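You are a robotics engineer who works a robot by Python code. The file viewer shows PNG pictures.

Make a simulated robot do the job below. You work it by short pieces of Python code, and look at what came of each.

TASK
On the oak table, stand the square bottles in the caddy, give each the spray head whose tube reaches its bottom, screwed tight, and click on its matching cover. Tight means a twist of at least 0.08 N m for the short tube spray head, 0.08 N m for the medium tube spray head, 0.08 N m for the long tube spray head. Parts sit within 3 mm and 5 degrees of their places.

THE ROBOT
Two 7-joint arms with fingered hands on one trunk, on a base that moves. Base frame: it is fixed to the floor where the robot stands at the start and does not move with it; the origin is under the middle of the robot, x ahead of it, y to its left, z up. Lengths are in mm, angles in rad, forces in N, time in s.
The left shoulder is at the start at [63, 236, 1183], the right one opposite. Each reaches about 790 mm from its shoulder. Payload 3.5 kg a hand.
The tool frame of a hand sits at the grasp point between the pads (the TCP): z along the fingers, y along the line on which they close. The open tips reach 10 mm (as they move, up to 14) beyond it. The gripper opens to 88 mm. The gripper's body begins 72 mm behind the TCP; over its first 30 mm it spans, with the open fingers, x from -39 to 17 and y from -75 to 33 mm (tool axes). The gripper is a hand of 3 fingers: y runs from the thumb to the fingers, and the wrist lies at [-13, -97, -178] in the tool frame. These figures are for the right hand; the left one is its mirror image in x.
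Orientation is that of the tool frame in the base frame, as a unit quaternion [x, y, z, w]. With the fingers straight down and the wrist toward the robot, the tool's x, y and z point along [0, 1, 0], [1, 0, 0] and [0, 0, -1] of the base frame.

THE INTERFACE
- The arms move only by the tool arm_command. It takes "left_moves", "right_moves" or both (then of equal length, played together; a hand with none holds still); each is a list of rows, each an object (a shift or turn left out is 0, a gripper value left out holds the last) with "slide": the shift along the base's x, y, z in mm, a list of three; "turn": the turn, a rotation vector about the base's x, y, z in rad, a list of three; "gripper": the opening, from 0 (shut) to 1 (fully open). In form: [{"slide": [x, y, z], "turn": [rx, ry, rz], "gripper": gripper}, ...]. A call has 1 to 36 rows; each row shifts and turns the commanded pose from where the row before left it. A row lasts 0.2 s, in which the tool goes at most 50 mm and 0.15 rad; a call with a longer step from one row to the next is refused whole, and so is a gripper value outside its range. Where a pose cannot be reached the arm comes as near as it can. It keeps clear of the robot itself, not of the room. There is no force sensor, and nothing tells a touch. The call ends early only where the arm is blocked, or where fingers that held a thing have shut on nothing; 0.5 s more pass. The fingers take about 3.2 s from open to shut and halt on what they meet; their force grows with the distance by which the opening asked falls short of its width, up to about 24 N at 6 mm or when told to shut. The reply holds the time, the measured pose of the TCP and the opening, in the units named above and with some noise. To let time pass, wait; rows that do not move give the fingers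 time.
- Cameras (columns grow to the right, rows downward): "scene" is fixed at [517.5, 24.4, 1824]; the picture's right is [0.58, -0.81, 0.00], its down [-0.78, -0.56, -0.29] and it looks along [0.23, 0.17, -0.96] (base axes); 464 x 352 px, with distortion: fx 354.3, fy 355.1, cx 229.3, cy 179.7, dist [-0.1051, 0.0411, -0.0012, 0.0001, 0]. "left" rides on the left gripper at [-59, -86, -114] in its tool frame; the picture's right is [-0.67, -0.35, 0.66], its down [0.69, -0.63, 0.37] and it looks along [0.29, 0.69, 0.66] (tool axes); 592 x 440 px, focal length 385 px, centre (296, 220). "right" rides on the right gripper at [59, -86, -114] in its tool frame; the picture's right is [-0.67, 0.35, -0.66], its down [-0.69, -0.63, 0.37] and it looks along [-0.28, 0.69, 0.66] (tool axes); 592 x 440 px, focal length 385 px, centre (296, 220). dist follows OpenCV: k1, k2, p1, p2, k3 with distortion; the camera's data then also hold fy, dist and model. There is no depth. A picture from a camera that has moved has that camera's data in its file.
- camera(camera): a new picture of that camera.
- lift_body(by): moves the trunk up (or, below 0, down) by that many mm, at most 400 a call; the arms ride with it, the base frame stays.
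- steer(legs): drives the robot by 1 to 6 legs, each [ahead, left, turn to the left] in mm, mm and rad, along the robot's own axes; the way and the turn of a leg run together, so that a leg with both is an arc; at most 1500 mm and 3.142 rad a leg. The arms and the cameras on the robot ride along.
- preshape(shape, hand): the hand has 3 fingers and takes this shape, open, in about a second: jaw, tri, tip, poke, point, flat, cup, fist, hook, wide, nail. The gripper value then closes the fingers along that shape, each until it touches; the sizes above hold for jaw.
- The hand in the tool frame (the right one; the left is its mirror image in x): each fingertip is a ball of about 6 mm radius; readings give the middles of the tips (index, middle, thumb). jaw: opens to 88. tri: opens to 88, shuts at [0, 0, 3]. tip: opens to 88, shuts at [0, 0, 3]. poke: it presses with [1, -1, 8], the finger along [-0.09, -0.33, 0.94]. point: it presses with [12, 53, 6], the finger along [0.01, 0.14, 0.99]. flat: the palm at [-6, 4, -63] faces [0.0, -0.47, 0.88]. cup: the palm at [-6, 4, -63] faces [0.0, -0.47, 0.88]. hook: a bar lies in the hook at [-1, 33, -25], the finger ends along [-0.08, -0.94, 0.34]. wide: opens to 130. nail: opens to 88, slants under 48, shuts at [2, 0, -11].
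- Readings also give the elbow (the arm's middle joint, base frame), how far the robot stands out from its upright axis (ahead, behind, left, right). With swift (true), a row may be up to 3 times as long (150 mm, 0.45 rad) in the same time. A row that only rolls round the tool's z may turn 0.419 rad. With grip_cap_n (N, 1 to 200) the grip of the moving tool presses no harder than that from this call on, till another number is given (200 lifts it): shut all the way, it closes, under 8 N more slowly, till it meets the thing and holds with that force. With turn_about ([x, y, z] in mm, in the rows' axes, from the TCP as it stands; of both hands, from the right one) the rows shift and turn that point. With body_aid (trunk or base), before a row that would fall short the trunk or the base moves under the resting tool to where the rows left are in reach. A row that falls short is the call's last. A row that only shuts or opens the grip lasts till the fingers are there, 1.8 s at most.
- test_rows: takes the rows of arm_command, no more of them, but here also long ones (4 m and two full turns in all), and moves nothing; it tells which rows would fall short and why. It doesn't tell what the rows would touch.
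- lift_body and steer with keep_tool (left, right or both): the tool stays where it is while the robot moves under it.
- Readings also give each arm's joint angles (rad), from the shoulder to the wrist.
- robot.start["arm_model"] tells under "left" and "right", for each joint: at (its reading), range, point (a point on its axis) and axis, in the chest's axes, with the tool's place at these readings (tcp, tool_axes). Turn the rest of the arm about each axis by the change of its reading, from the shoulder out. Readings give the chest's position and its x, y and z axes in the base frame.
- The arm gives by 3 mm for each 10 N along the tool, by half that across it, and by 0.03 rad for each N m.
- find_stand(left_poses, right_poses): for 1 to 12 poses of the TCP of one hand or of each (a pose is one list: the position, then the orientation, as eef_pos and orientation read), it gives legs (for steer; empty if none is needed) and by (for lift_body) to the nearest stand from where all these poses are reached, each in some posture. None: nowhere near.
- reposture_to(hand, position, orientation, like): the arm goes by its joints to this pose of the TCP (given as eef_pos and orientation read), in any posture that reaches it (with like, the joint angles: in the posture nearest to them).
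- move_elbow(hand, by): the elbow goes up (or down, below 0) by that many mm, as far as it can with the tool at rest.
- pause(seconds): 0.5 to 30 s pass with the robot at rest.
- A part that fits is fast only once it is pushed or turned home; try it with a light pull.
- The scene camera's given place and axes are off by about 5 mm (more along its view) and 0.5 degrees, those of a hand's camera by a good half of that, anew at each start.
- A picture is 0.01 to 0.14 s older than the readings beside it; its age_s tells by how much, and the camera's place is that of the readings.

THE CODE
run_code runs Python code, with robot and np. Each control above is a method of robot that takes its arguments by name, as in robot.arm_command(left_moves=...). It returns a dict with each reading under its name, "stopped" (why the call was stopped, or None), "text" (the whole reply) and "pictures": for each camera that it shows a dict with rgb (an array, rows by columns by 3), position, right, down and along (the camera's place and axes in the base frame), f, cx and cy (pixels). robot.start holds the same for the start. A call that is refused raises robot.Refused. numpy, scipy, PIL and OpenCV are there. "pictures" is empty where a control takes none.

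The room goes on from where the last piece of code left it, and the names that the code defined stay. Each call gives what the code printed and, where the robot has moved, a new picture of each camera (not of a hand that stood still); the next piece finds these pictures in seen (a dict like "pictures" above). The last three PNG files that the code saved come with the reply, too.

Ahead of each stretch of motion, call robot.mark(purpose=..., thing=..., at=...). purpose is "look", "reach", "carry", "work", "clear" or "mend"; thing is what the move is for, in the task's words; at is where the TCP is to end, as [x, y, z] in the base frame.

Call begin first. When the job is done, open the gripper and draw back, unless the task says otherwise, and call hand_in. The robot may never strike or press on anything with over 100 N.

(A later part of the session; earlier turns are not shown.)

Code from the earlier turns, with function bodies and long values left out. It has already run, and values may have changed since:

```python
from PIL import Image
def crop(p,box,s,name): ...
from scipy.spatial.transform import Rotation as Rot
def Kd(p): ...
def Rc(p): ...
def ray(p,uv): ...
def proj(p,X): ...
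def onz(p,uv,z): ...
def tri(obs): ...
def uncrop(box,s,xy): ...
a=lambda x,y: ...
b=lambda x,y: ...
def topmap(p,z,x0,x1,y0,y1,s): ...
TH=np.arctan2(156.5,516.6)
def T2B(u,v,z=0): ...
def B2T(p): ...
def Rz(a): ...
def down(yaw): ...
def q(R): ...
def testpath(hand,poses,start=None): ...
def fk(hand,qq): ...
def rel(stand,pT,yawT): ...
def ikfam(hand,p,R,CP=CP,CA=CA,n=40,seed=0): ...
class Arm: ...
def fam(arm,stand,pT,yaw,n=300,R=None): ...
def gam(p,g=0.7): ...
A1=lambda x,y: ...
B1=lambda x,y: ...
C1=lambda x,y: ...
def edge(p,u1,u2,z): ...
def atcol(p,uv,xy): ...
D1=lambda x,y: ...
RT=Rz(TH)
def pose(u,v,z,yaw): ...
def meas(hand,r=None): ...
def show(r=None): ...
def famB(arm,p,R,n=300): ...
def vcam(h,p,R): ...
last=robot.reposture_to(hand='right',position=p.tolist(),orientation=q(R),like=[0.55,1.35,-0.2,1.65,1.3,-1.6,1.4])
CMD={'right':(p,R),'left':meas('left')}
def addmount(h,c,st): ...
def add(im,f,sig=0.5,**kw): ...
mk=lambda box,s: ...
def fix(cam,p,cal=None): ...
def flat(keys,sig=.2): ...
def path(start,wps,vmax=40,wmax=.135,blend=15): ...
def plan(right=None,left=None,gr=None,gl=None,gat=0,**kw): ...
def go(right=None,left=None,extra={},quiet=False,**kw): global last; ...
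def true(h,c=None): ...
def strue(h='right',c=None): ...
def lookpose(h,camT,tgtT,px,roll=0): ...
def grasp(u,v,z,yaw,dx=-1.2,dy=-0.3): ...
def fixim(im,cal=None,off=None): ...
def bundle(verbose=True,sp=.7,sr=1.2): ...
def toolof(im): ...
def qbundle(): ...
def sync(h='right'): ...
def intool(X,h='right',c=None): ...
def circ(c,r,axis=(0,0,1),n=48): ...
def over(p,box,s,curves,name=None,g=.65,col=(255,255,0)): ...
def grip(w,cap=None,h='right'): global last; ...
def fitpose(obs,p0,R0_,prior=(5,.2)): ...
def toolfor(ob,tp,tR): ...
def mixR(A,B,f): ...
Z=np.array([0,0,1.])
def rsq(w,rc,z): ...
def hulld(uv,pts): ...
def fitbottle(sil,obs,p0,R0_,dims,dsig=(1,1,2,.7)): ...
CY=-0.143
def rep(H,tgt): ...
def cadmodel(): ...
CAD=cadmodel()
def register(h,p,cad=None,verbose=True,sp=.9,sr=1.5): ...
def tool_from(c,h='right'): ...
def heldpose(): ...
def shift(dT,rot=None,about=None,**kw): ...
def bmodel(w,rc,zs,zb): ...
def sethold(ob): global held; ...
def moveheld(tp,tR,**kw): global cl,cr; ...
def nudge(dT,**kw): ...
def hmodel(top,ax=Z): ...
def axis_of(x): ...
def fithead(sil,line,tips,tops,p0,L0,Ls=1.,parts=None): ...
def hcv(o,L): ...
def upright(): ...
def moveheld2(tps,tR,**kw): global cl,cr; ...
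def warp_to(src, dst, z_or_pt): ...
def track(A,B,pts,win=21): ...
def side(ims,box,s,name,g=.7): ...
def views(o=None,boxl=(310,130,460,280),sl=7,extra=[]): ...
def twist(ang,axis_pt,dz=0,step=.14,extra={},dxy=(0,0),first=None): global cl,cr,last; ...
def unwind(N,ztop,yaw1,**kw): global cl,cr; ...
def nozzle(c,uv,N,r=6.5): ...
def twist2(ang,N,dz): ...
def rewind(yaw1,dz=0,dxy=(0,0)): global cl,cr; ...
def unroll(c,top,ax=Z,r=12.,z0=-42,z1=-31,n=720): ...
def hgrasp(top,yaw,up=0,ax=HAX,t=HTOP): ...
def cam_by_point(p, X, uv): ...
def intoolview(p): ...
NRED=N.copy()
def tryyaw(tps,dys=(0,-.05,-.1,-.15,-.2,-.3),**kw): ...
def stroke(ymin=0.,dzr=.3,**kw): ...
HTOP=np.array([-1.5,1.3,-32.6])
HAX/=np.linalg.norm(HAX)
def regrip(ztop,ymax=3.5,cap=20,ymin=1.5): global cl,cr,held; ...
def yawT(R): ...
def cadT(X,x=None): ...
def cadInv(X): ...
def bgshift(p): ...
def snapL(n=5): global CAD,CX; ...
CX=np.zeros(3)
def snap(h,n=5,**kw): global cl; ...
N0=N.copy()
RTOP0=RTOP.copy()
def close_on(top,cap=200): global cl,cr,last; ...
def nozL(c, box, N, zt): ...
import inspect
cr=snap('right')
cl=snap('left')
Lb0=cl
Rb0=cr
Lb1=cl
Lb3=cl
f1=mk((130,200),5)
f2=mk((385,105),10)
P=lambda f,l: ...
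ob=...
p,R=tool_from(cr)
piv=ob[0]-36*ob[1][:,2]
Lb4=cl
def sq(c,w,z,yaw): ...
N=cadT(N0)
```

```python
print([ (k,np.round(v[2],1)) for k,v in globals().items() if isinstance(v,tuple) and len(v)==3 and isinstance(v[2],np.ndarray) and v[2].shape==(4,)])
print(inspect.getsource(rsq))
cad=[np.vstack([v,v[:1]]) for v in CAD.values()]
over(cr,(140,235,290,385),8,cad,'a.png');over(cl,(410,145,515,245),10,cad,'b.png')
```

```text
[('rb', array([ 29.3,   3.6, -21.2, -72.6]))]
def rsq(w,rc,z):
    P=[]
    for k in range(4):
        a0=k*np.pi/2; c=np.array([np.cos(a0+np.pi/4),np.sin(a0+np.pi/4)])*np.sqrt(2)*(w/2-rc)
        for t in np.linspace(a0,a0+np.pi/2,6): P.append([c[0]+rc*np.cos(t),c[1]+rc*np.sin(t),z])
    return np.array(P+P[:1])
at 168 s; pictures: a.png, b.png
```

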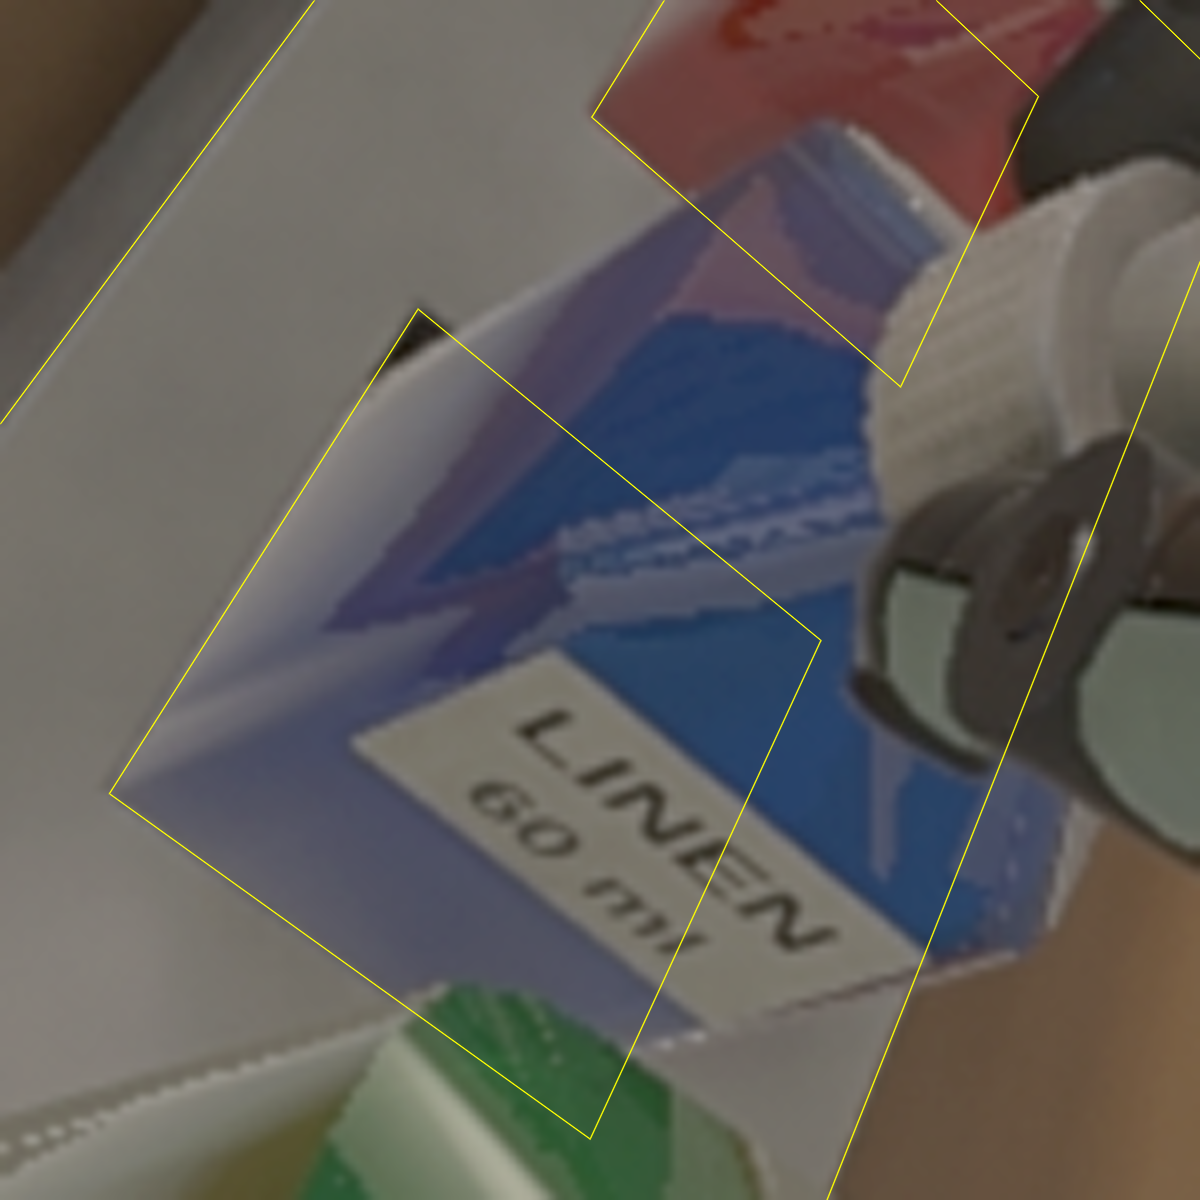

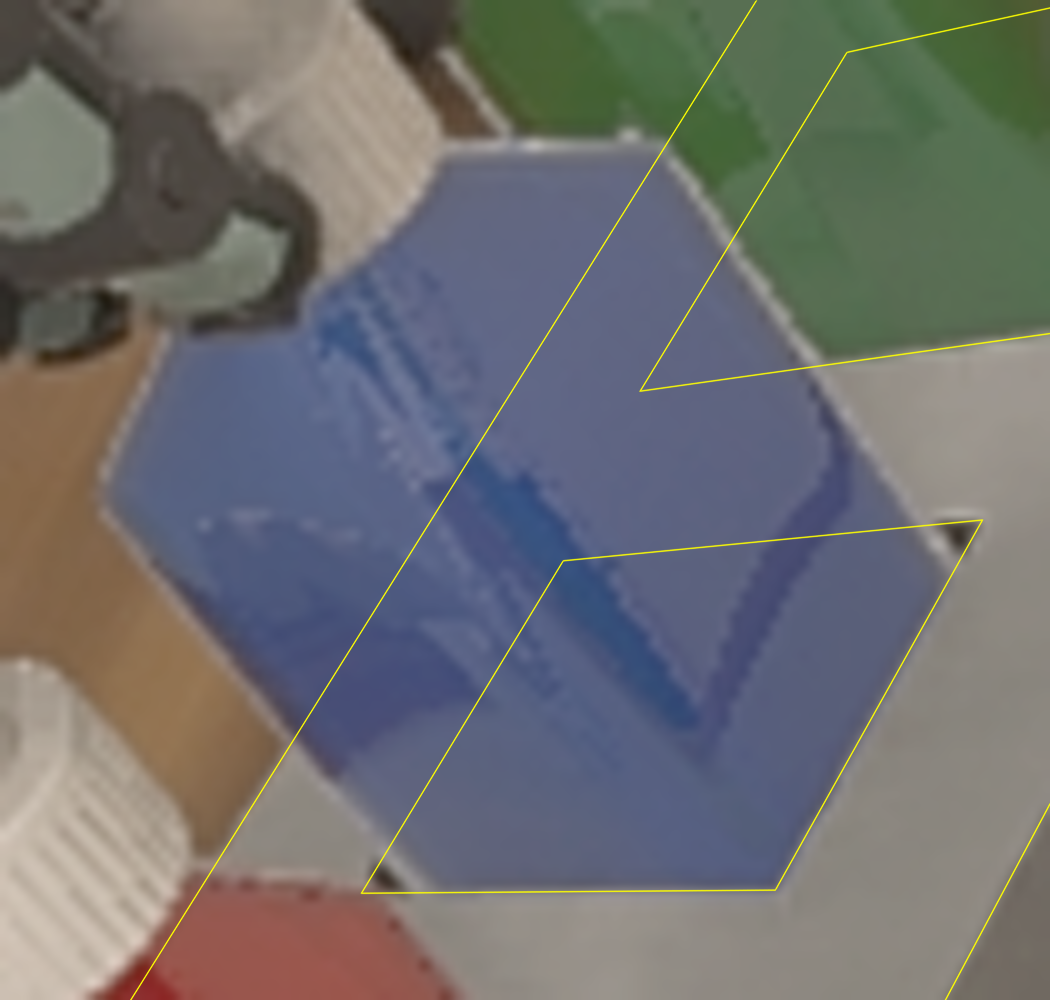

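```python
f1=mk((140,235),8);f2=mk((410,145),10)
bb=fitbottle([(cr,P(f1,[(385,375),(450,333),(600,243),(700,183),(800,126),(680,1045),(800,1015),(900,988),(1010,958)])),(cl,P(f2,[(675,152),(760,265),(860,415),(950,550),(105,515),(200,628),(300,757),(400,880)]))],[],N,Rz(TH+CY),(34.4,4.3,-24,-88.3))
def labelyaw(c,pairs,up):
    out=[]
    for a,b in pairs:
        n=np.cross(ray(c,a)[1],ray(c,b)[1]); d=RT.T@np.cross(n,up); out.append(((np.arctan2(d[1],d[0])-CY-CX[2]/1000+np.pi/4)%(np.pi/2))-np.pi/4)
    return np.round(out,3)
print(labelyaw(cr,[(f1(556,647),f1(935,962)),(f1(350,743),f1(715,1035))],bb[1][:,2]), CY+CX[2]/1000)
```

```text
top [107.55 420.54 897.84] bottom [109.78 420.01 809.57] yaw -0.205 up(mrad) [-25.21   5.97] dims [ 35.09   3.59 -23.86 -88.3 ] sd [ 0.33  0.29 10.  ] [ 6.57  4.44 24.51] 
res [-0.5 -0.1  0.1  0.2 -0.  -0.6 -0.1  0.1  0.3 -0.2  0.4  0.2 -0.   0.4 -0.1  0.1 -0.1]
[-0.04 -0.04] -0.14738195983704064
at 168 s; pictures: none, as the robot has not moved
```

```python
p0_,R0_=tool_from(Rb0)
def inplane(c,uv,p,R,x=0):
    o_,v_=ray(c,uv); o_=R.T@(o_-p); v_=R.T@v_; return (o_+v_*(x-o_[0])/v_[0]).round(1)
for uv in [(922,300),(926,255),(917,200),(917,160),(890,125),(850,82),(850,50),(868,10),(855,350),(800,354),(725,315),(685,240),(681,190),(705,100)]: print(uv,inplane(Lb0,(np.array(uv)+.5)/2-.5,p0_,R0_))
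Nr=cadT(NRED); topR=cadT(RTOP0); print(B2T(Nr),B2T(topR))
tb=np.r_[N[:2],928.7]
for y1,y2,y3 in [(1.7,2.6,3.0),(1.7,2.8,3.0),(1.7,2.8,3.2)]:
    print(testpath('right',[hgrasp(tb,y1,50,HAX,HTOP),hgrasp(topR,y2,58,HAX,HTOP),hgrasp(topR,(y2+y3)/2,30,HAX,HTOP),hgrasp(topR,y3,0,HAX,HTOP)],last)['text'])
```

```text
(922, 300) [  0.  -19.9   5.5]
(926, 255) [  0.  -28.5  -9.2]
(917, 200) [  0.  -34.7 -28.2]
(917, 160) [  0.  -40.5 -40. ]
(890, 125) [  0.  -38.9 -54.5]
(850, 82) [  0.  -35.5 -72.7]
(850, 50) [  0.  -39.8 -80.6]
(868, 10) [  0.  -48.9 -86.8]
(855, 350) [ 0.   8.8 11.4]
(800, 354) [ 0.  26.5  2.2]
(725, 315) [  0.   40.8 -27.4]
(685, 240) [  0.   35.7 -60.3]
(681, 190) [  0.   26.1 -75.9]
(705, 100) [  0.    2.6 -95. ]
[117.8  473.91 880.7 ] [118.55 473.37 913.35]
every row is in reach
right fingertips at the last pose, as now bent (base frame): [[629.0, 196.0, 878.0], [626.0, 211.0, 879.0], [654.0, 205.0, 878.0]]
every row is in reach
right fingertips at the last pose, as now bent (base frame): [[629.0, 196.0, 878.0], [626.0, 211.0, 879.0], [654.0, 205.0, 878.0]]
every row is in reach
right fingertips at the last pose, as now bent (base frame): [[631.0, 193.0, 878.0], [625.0, 208.0, 879.0], [653.0, 208.0, 878.0]]
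at 168 s; pictures: scene
```

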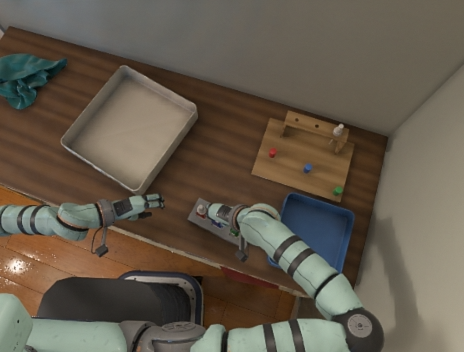

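```python
twist(.04,np.r_[N[:2],893],dxy=(1.8,-.9)); Lb5=cl;Rb5=cr
robot.mark(purpose='clear',thing='medium tube spray head',at=[float(N[0]),float(N[1]),946.])
grip(35)
robot.mark(purpose='reach',thing='short tube spray head',at=hgrasp(topR,2.75,0,HAX,HTOP)[0].tolist())
cr=snap('right'); Rb6=cr; Lb6=snap('left'); CMD['right']=tool_from(cr)
go(right=[hgrasp(tb,1.5,25,HAX,HTOP),hgrasp(tb,1.8,52,HAX,HTOP),hgrasp(topR,2.55,64,HAX,HTOP),hgrasp(topR,2.72,30,HAX,HTOP),hgrasp(topR,2.75,1,HAX,HTOP)],vmax=22,wmax=.145)
cr=snap('right');cl=snap('left'); N=cadT(NRED); topR=cadT(RTOP0)
p,R=tool_from(cr); print(R.T@(topR-p))
over(cr,(130,180,390,400),4,hmodel(topR),'a.png');over(cl,(310,100,510,300),5,hmodel(topR)+hmodel(tb),'b.png')
over(Rb6,(140,235,290,385),8,[],'c.png')
```

```text
t 169.0 stopped None chest [-305.41  596.05 1175.5 ]
right [108.23 417.97 897.3 ] yaw 1.418 tilt(mrad) [36.71 53.14] w 14.0 elbow [ -65.  109. 1191.] q [ 0.27  1.68 -0.6   2.21  2.02 -0.61 -0.6 ]
left [ 68.74 577.68 945.6 ] yaw -0.731 tilt(mrad) [ 248.05 -371.4 ] w 31.0 elbow [-126.  975.  990.] q [ 0.91  0.45 -1.08  2.13  0.69 -1.07  1.01]
tips [[5.8, 13.3, 3.4], [-8.6, 12.6, 2.6], [1.8, -14.4, 1.9]]
right reg n 209 med res 0.18 off [ 1.53  0.13  1.71  0.47 -1.49 -3.15]
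caddy du,dv,dyaw(mrad) [ 1.07  2.1  -4.38] n 314 res 0.08 bg [[1.0, 0.20000000298023224], [-48.20000076293945, 28.200000762939453]]
tool [108.65 419.32 895.86] wanted [108.63 420.44 895.37]
t 170.4 stopped None chest [-305.52  595.67 1175.5 ]
right [108.28 417.44 897.7 ] yaw 1.414 tilt(mrad) [36.38 51.13] w 34.5 elbow [ -65.  109. 1191.] q [ 0.27  1.68 -0.6   2.21  2.02 -0.61 -0.59]
left [ 68.78 577.46 945.6 ] yaw -0.731 tilt(mrad) [ 248.05 -371.4 ] w 31.0 elbow [-126.  975.  990.] q [ 0.91  0.45 -1.08  2.13  0.69 -1.07  1.01]
tips [[4.7, 23.8, 3.9], [-10.4, 24.8, 3.3], [0.0, -24.1, 2.4]]
right reg n 219 med res 0.23 off [ 0.66 -0.29  1.76 -0.93 -0.62 -1.54]
caddy du,dv,dyaw(mrad) [ 1.13  2.29 -4.12] n 312 res 0.08 bg [[0.0, 0.0], [-46.70000076293945, 27.700000762939453]]
t 173.4 stopped None chest [-304.94  596.22 1175.5 ]
right [115.65 471.1  881.9 ] yaw 2.746 tilt(mrad) [-43.52  50.18] w 34.4 elbow [  40.  210. 1084.] q [ 0.81  1.1  -0.82  1.75  2.58 -1.95 -1.12]
left [ 68.68 577.49 945.6 ] yaw -0.732 tilt(mrad) [ 248.05 -372.96] w 31.0 elbow [-126.  975.  990.] q [ 0.91  0.45 -1.08  2.13  0.69 -1.07  1.01]
tips [[4.7, 23.8, 3.9], [-10.4, 24.8, 3.3], [0.0, -24.1, 2.4]]
right reg n 188 med res 0.22 off [ 1.08  1.14  0.39 -1.54  1.09 -2.29]
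caddy du,dv,dyaw(mrad) [ 1.12  2.55 -3.83] n 305 res 0.09 bg [[-0.0, 0.0], [-0.30000001192092896, 1.7999999523162842]]
[ -4.15   0.14 -31.89]
at 173 s; pictures: scene, right, a.png, b.png, c.png
```

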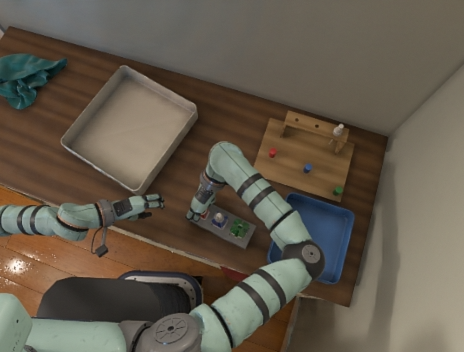

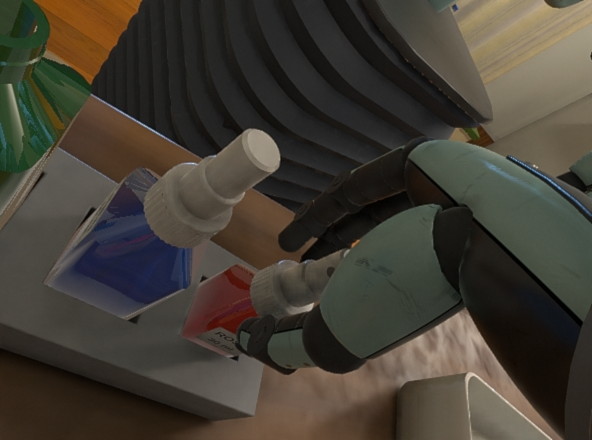

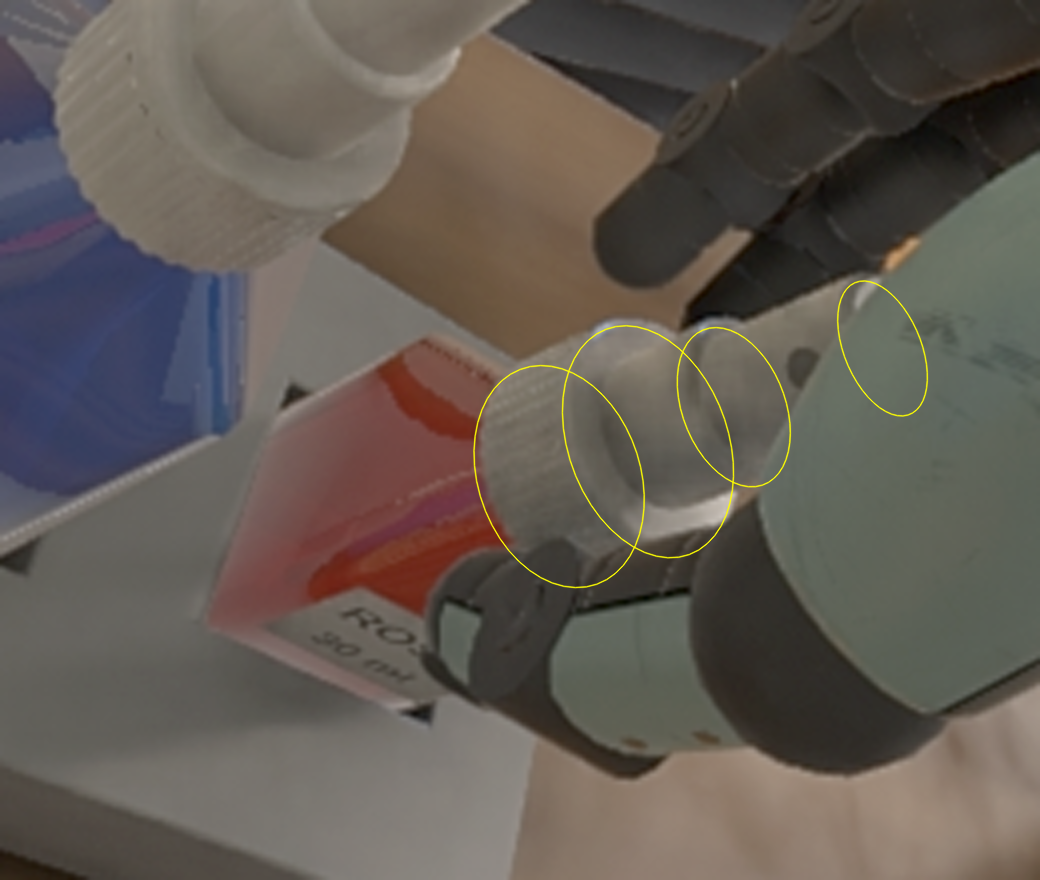

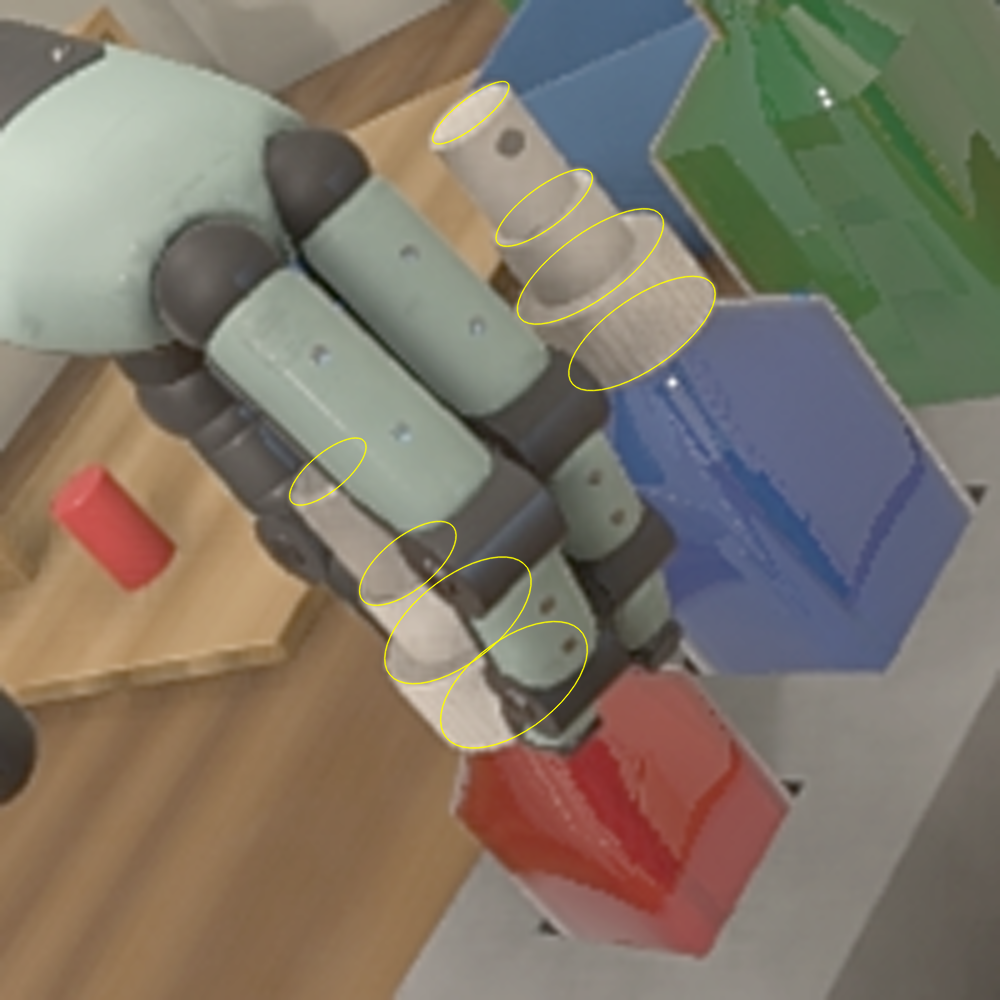

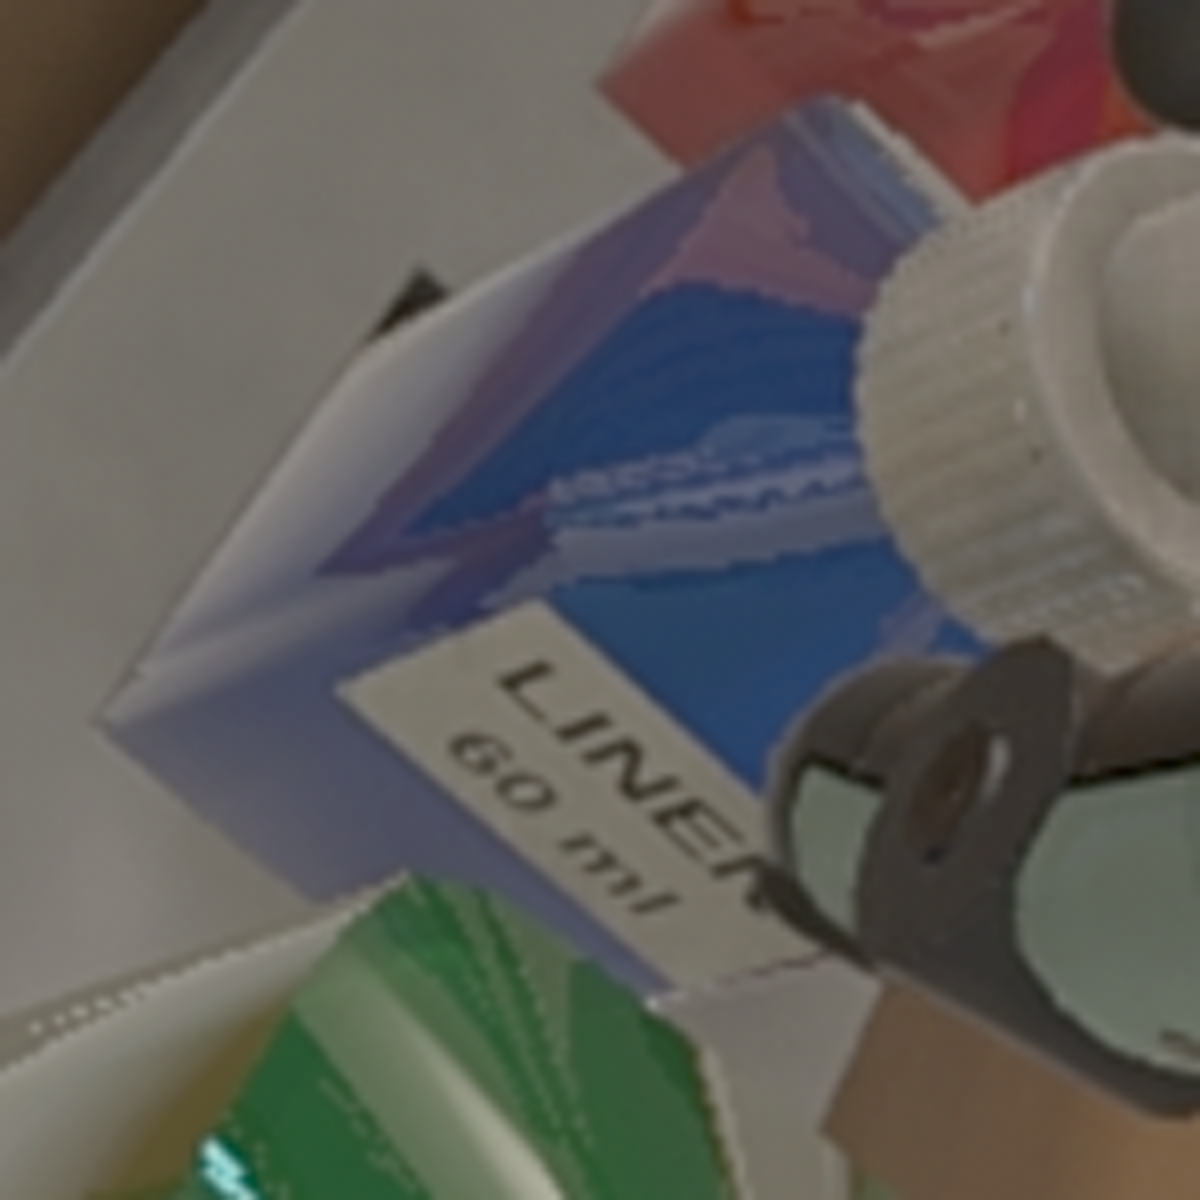

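```python
print('blue yaw in pocket',labelyaw(Rb6,[(f1(542,598),f1(765,795)),(f1(335,690),f1(680,990))],Z))
f4=mk((130,180),4); print('red nozzle',nozzle(cr,f4(806,367),N))
robot.mark(purpose='work',thing='short tube spray head',at=[float(N[0]),float(N[1]),880.])
held=(HTOP,Rot.align_vectors([HAX],[Z])[0].as_matrix())
close_on(np.r_[N[:2],913.0])
stroke(ymin=1.0,dzr=.5)
N=cadT(NRED); tr=np.r_[N[:2],912.6]
over(cr,(130,180,390,400),4,hmodel(tr),'a.png');over(cl,(310,100,510,300),5,hmodel(tr)+hmodel(tb),'b.png')
```

```text
blue yaw in pocket [-0.02 -0.03]
red nozzle (-1.08, 908.8)
right reg n 200 med res 0.20 off [ 0.11 -0.    0.21 -1.15  0.45 -0.29]
caddy du,dv,dyaw(mrad) [ 1.16  2.49 -3.72] n 307 res 0.09 bg [[-0.0, -0.0], [0.0, 2.200000047683716]]
t 174.3 stopped None chest [-305.03  596.25 1175.5 ]
right [118.03 473.41 881.8 ] yaw 2.745 tilt(mrad) [-41.71  51.1 ] w 16.9 elbow [  44.  212. 1083.] q [ 0.82  1.1  -0.83  1.74  2.58 -1.95 -1.12]
left [ 68.59 577.52 945.6 ] yaw -0.732 tilt(mrad) [ 248.05 -372.96] w 31.0 elbow [-126.  975.  990.] q [ 0.91  0.45 -1.08  2.13  0.69 -1.07  1.01]
tips [[6.0, 14.5, 4.5], [-10.0, 13.9, 3.7], [-0.7, -17.9, 2.6]]
low end off [  0.54   0.14 -10.46] yaw -2.968 up [ 2.54 -2.9 ]
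t 177.6 stopped None chest [-305.56  595.89 1175.5 ]
right [117.53 475.24 880.8 ] yaw 1.004 tilt(mrad) [49.94 32.07] w 13.1 elbow [ -54.  125. 1095.] q [ 0.27  1.34 -0.52  2.33  1.17 -0.93  0.57]
left [ 68.81 577.56 945.5 ] yaw -0.731 tilt(mrad) [ 248.05 -371.4 ] w 31.0 elbow [-126.  975.  990.] q [ 0.91  0.45 -1.08  2.13  0.69 -1.07  1.01]
tips [[3.6, 11.6, 4.1], [-11.2, 10.1, 3.1], [3.8, -17.2, 1.8]]
right reg n 148 med res 0.27 off [ 2.5   0.65  0.01  1.2  -0.83 -0.06]
caddy du,dv,dyaw(mrad) [ 1.1   2.31 -4.2 ] n 310 res 0.09 bg [[0.0, 0.0], [-2.5999999046325684, 1.5]]
tool [119.33 475.71 880.61] wanted [118.03 475.04 879.72]
turned -1.7438661355108422
low end off [  1.41   0.73 -10.44] yaw 1.576 up [ 4.84 -2.35]
at 178 s; pictures: scene, right, a.png, b.png
```

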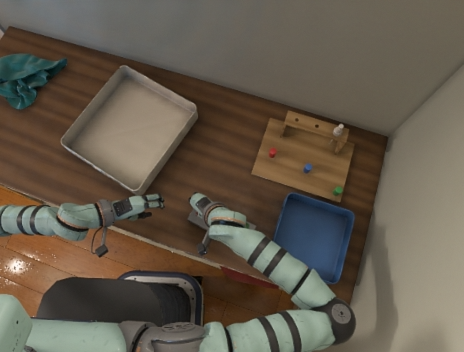

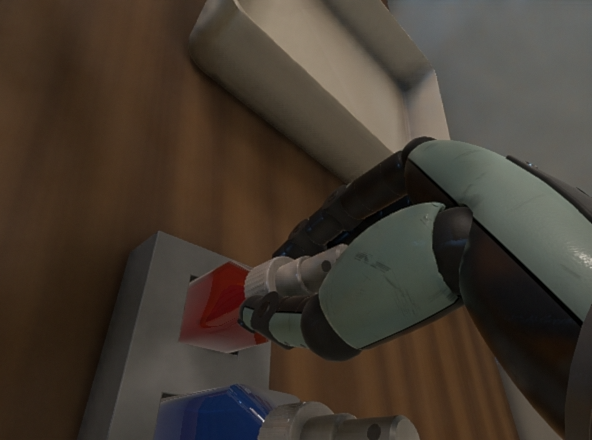

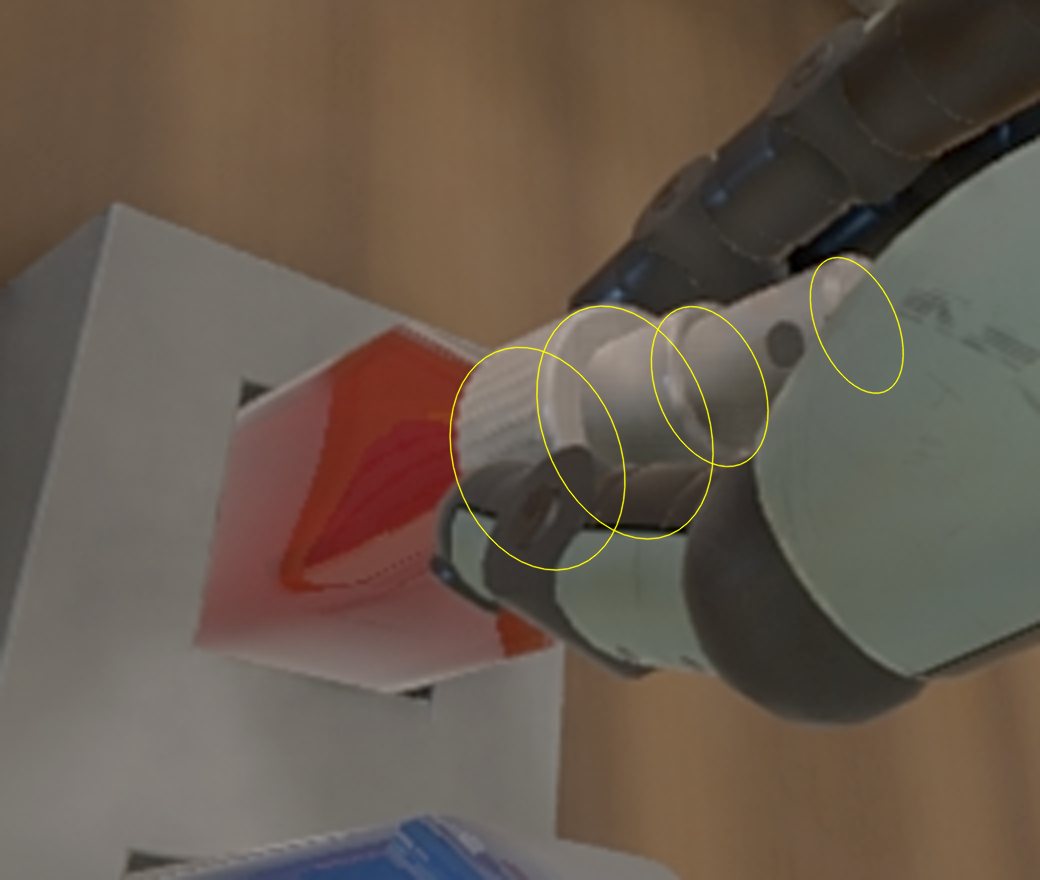

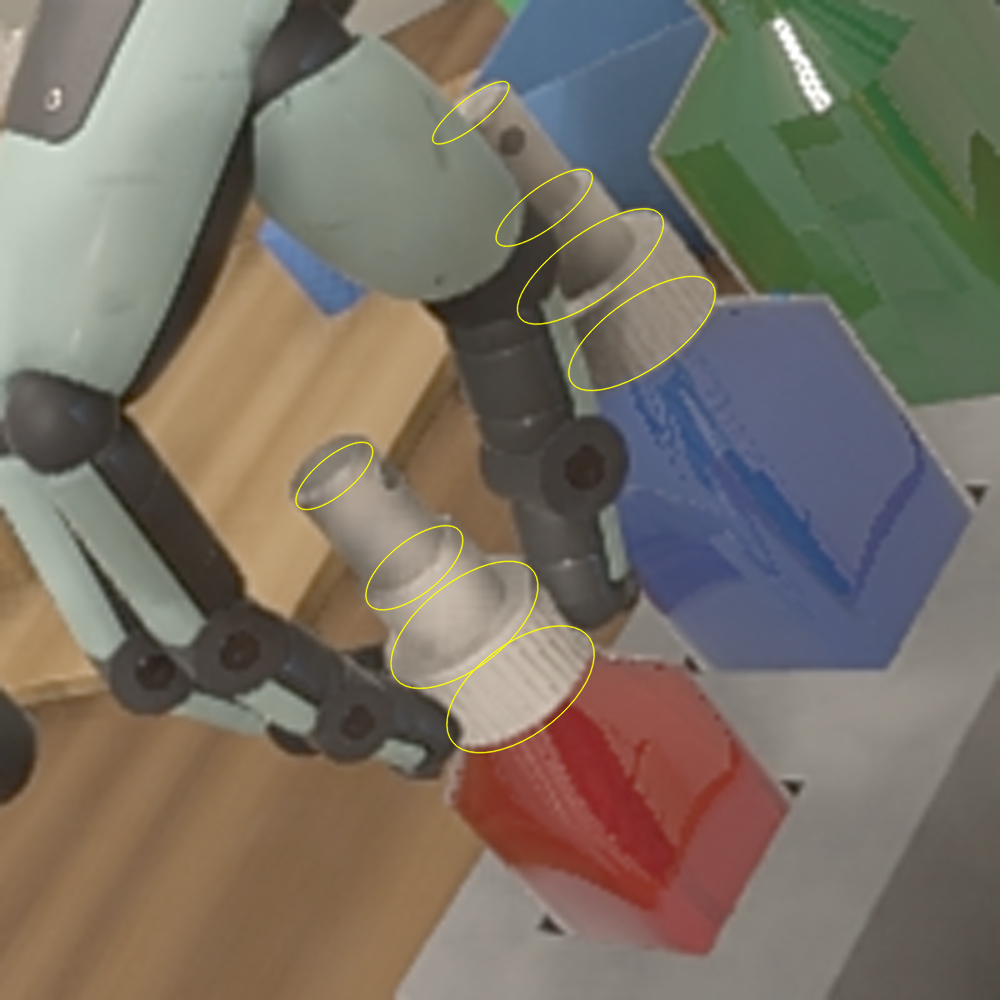

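```python
print('red nozzle',nozzle(cr,f4(785,345),N)); Lr1=cl;Rr1=cr
stroke(ymin=.6,dzr=1.5,step=.08); Lr2=cl;Rr2=cr
side([Rr1,cr],(210,220,370,360),5,'a.png');side([Lr1,cl],(350,170,480,300),6,'b.png')
```

```text
red nozzle (-2.82, 909.3)
t 179.5 stopped None chest [-305.88  595.88 1175.5 ]
right [118.02 474.77 880.1 ] yaw 0.594 tilt(mrad) [61.48  9.27] w 12.0 elbow [ -65.  137. 1048.] q [ 0.22  1.18 -0.49  2.43  0.91 -1.35  1.19]
left [ 68.53 577.33 945.6 ] yaw -0.731 tilt(mrad) [ 250.29 -372.56] w 31.0 elbow [-126.  975.  990.] q [ 0.91  0.45 -1.08  2.13  0.69 -1.07  1.01]
tips [[6.6, 10.4, 2.6], [-9.1, 11.9, 3.0], [-3.5, -16.1, 2.4]]
right reg n 180 med res 0.27 off [ 1.85 -1.    0.02  1.69 -0.98 -1.05]
caddy du,dv,dyaw(mrad) [ 1.27  2.67 -3.65] n 309 res 0.09 bg [[-0.0, 0.0], [-5.599999904632568, 4.099999904632568]]
tool [118.75 475.38 879.87] wanted [118.6  475.05 880.  ]
turned -0.40408985823731924
low end off [  0.56   0.64 -11.18] yaw 1.169 up [ 2.78 -3.63]
at 179 s; pictures: scene, right, a.png, b.png
```

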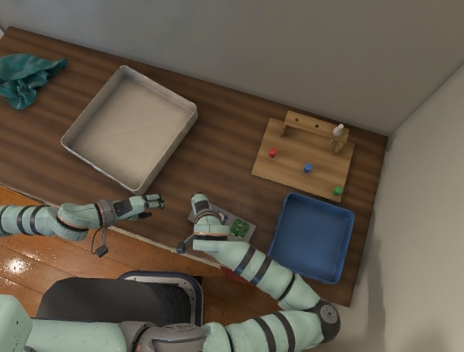

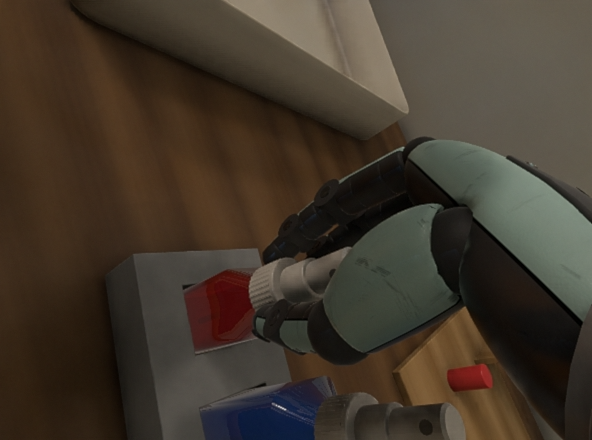

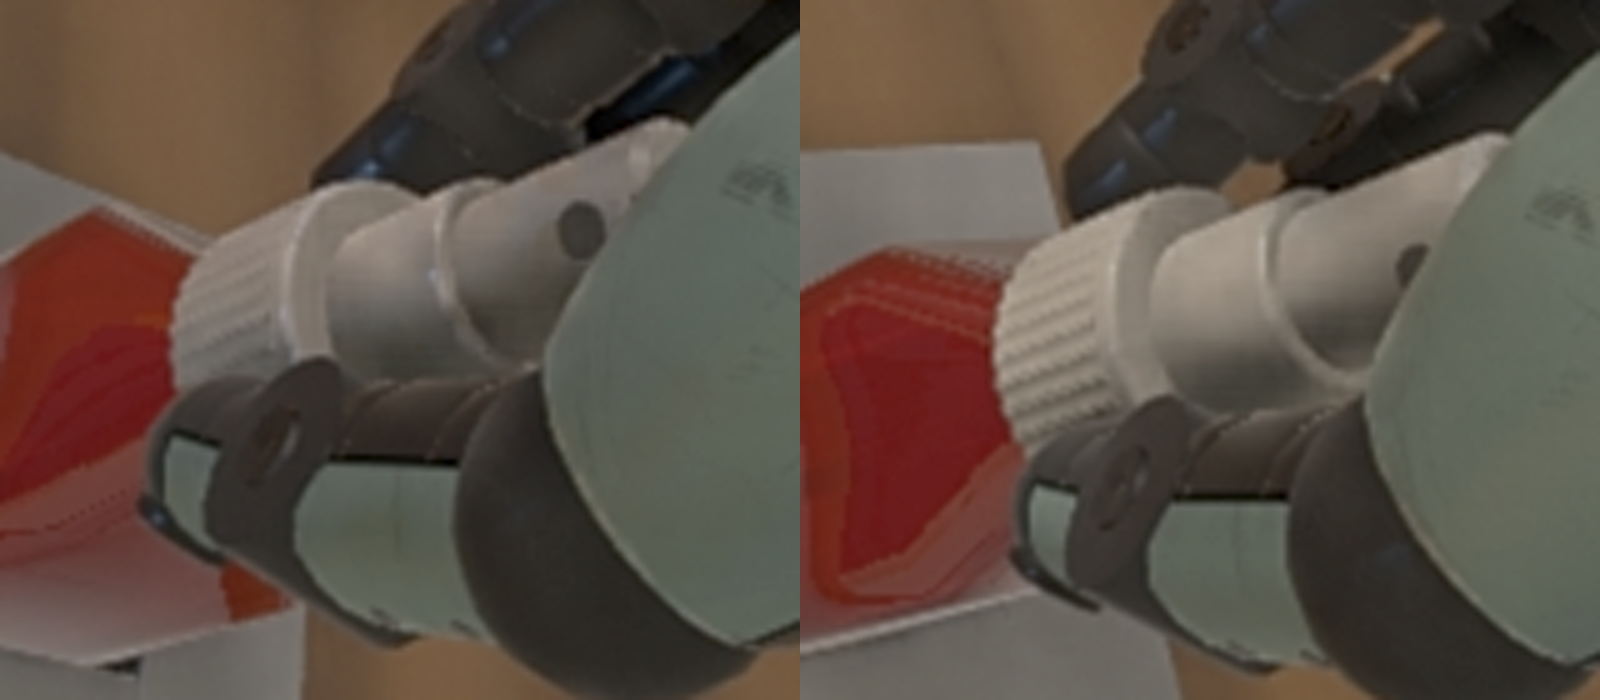

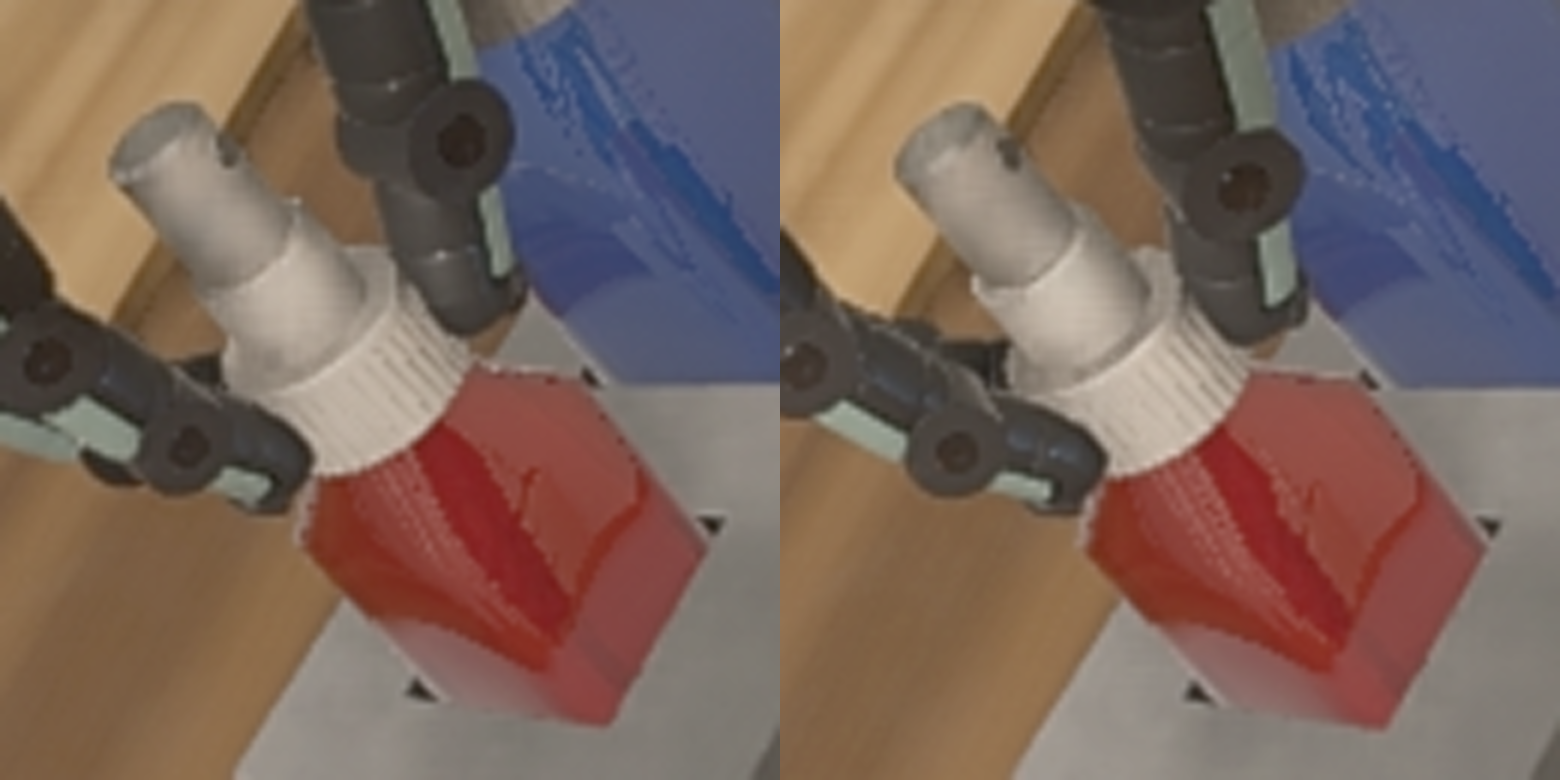

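```python
f5=mk((210,220),5); print('red nozzle',nozzle(cr,f5(620,270),N))
stroke(ymin=.25,dzr=2.5,step=.08); Lr3=cl;Rr3=cr
side([Rr2,cr],(210,220,370,360),5,'a.png');side([Lr2,cl],(350,170,480,300),6,'b.png')
```

```text
red nozzle (-2.75, 909.1)
t 181.0 stopped None chest [-305.56  596.93 1175.9 ]
right [117.54 474.92 880.  ] yaw 0.255 tilt(mrad) [ 59.06 -15.31] w 12.8 elbow [ -62.  168. 1003.] q [ 0.26  1.   -0.52  2.47  0.88 -1.81  1.64]
left [ 68.92 577.94 945.5 ] yaw -0.730 tilt(mrad) [ 248.44 -373.12] w 31.0 elbow [-126.  975.  990.] q [ 0.91  0.45 -1.08  2.13  0.69 -1.07  1.01]
tips [[4.1, 11.9, 2.9], [-9.1, 11.9, 3.0], [-3.5, -16.1, 2.4]]
right reg n 159 med res 0.16 off [ 1.68  0.44  0.23 -0.24 -0.41 -2.16]
caddy du,dv,dyaw(mrad) [ 1.02  2.02 -4.63] n 299 res 0.09 bg [[0.8999999761581421, 0.10000000149011612], [25.5, -14.699999809265137]]
tool [118.33 475.05 879.18] wanted [118.57 474.87 879.  ]
turned -0.3471231122795859
low end off [ -0.06   0.33 -11.87] yaw 0.827 up [-0.09  2.44]
at 181 s; pictures: scene, right, a.png, b.png
```

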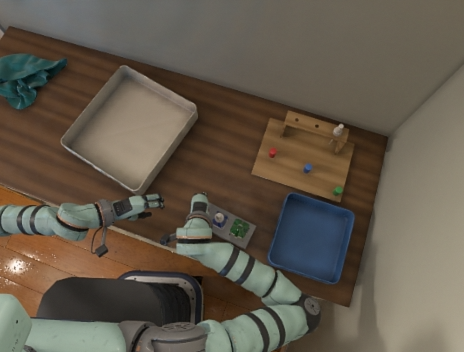

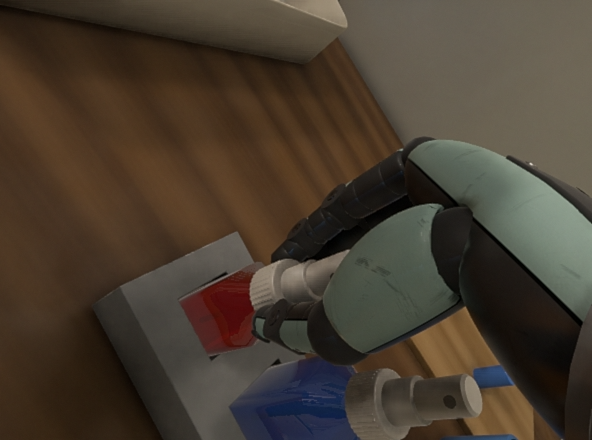

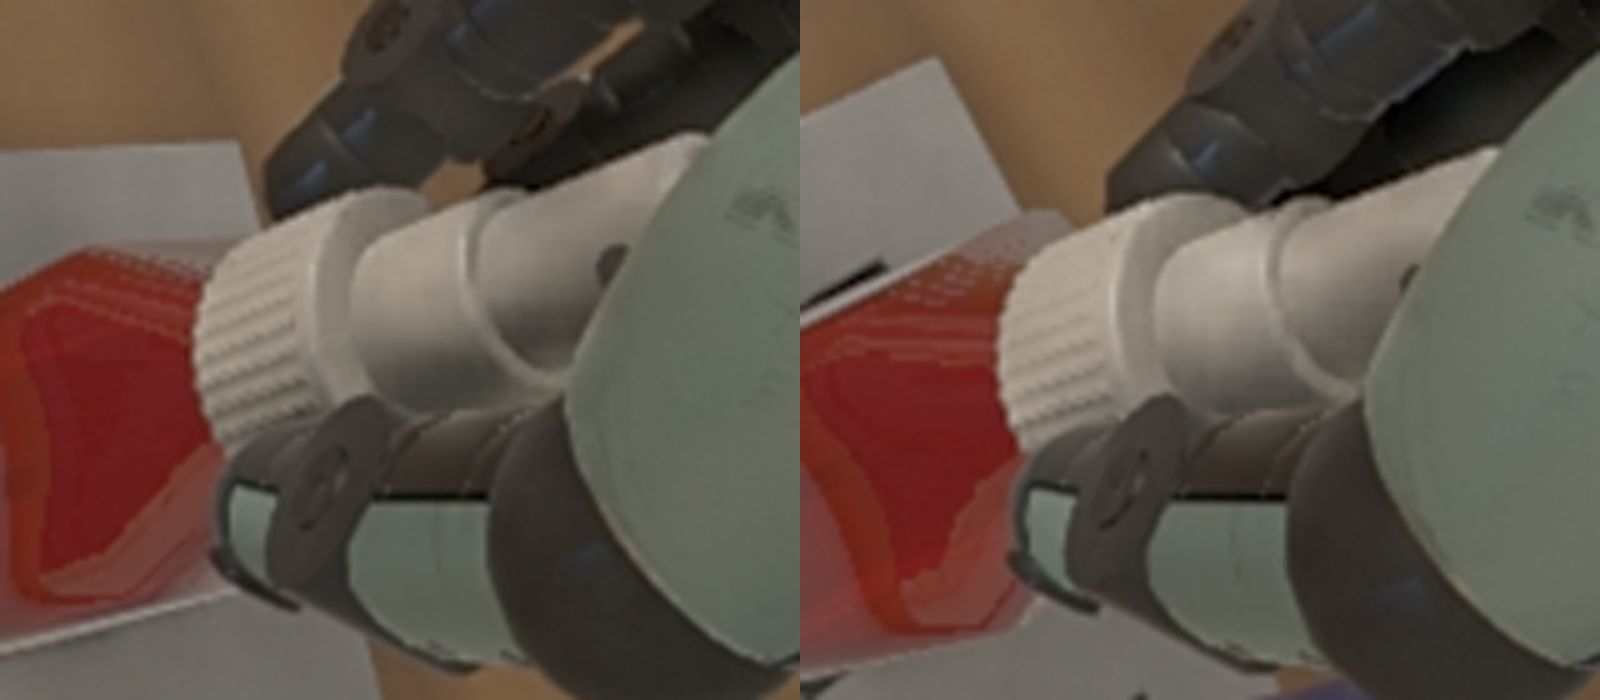

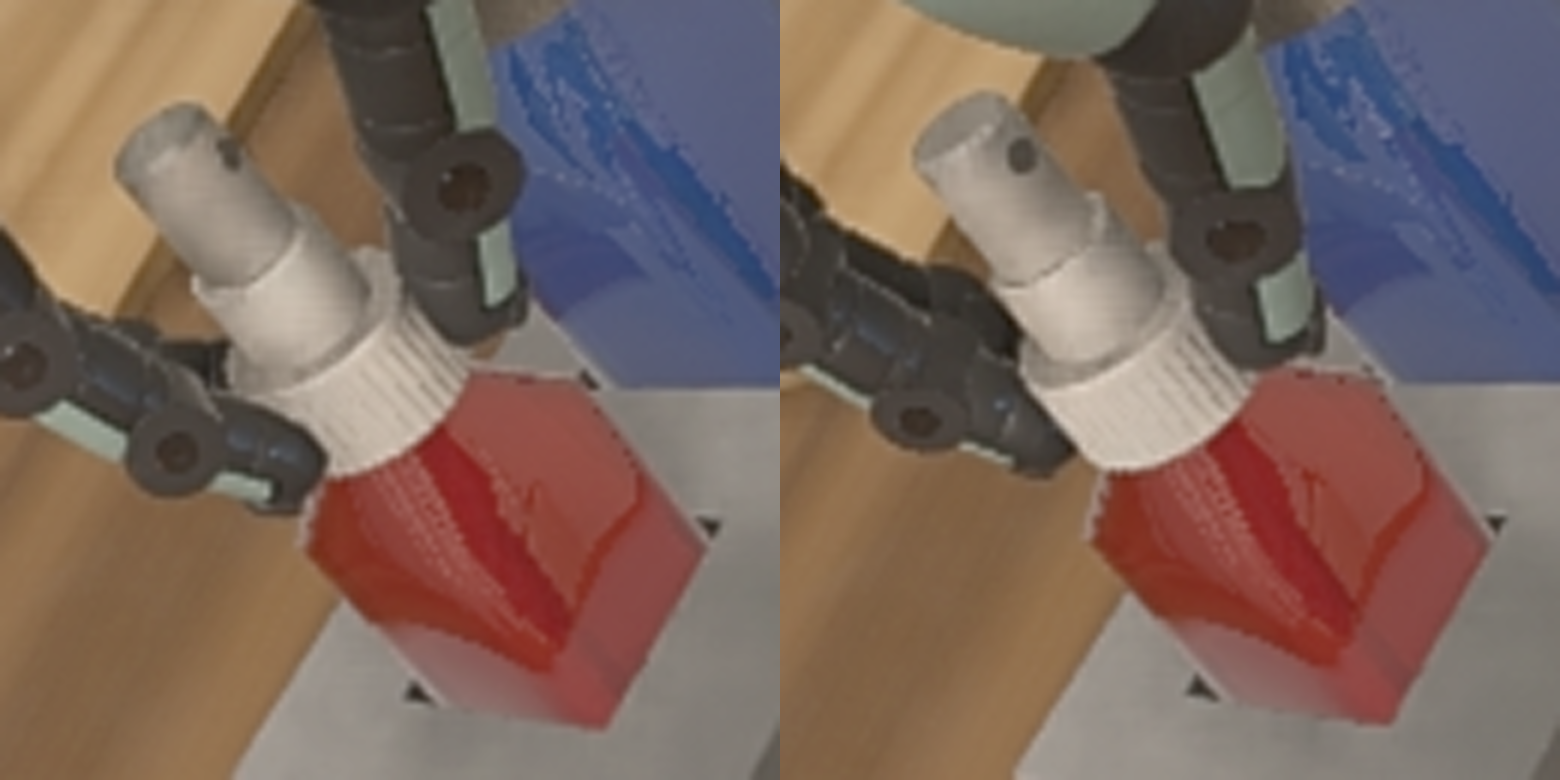

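```python
print([ (j['range']) for j in robot.start['arm_model']['right']['joints']] if 'joints' in robot.start['arm_model']['right'] else robot.start['arm_model']['right'].keys())
print('cam',B2T(cr['position']))
stroke(ymin=.03,dzr=.5,step=.08); Lr4=cl;Rr4=cr
side([Rr3,cr],(210,220,370,360),5,'a.png');side([Lr3,cl],(350,170,480,300),6,'b.png')
```

```text
dict_keys(['at', 'range', 'point', 'axis', 'slides', 'tcp', 'tool_axes'])
cam [  9.18 511.27 986.71]
t 182.3 stopped None chest [-304.49  597.34 1174.6 ]
right [118.42 474.03 878.1 ] yaw 0.022 tilt(mrad) [ 56.56 -34.87] w 10.5 elbow [-60. 199. 974.] q [ 0.28  0.86 -0.54  2.46  0.94 -2.17  1.93]
left [ 69.11 577.88 945.5 ] yaw -0.730 tilt(mrad) [ 248.44 -373.12] w 31.0 elbow [-127.  973.  989.] q [ 0.91  0.45 -1.08  2.13  0.69 -1.07  1.01]
tips [[3.2, 2.4, 0.1], [-8.9, 2.9, 0.1], [10.0, 1.8, -4.1]]
right reg n 159 med res 0.26 off [ 0.94 -0.63  0.9  -1.08 -0.4  -1.27]
caddy du,dv,dyaw(mrad) [-3.45 -1.25 29.94] n 318 res 0.11 bg [[1.100000023841858, 0.10000000149011612], [2.5999999046325684, -1.100000023841858]]
tool [119.6  473.66 878.06] wanted [118.51 474.72 879.06]
turned -0.22622172420769318
low end off [  1.08  -1.01 -12.98] yaw 0.592 up [-0.56  5.83]
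at 182 s; pictures: scene, right, a.png, b.png
```

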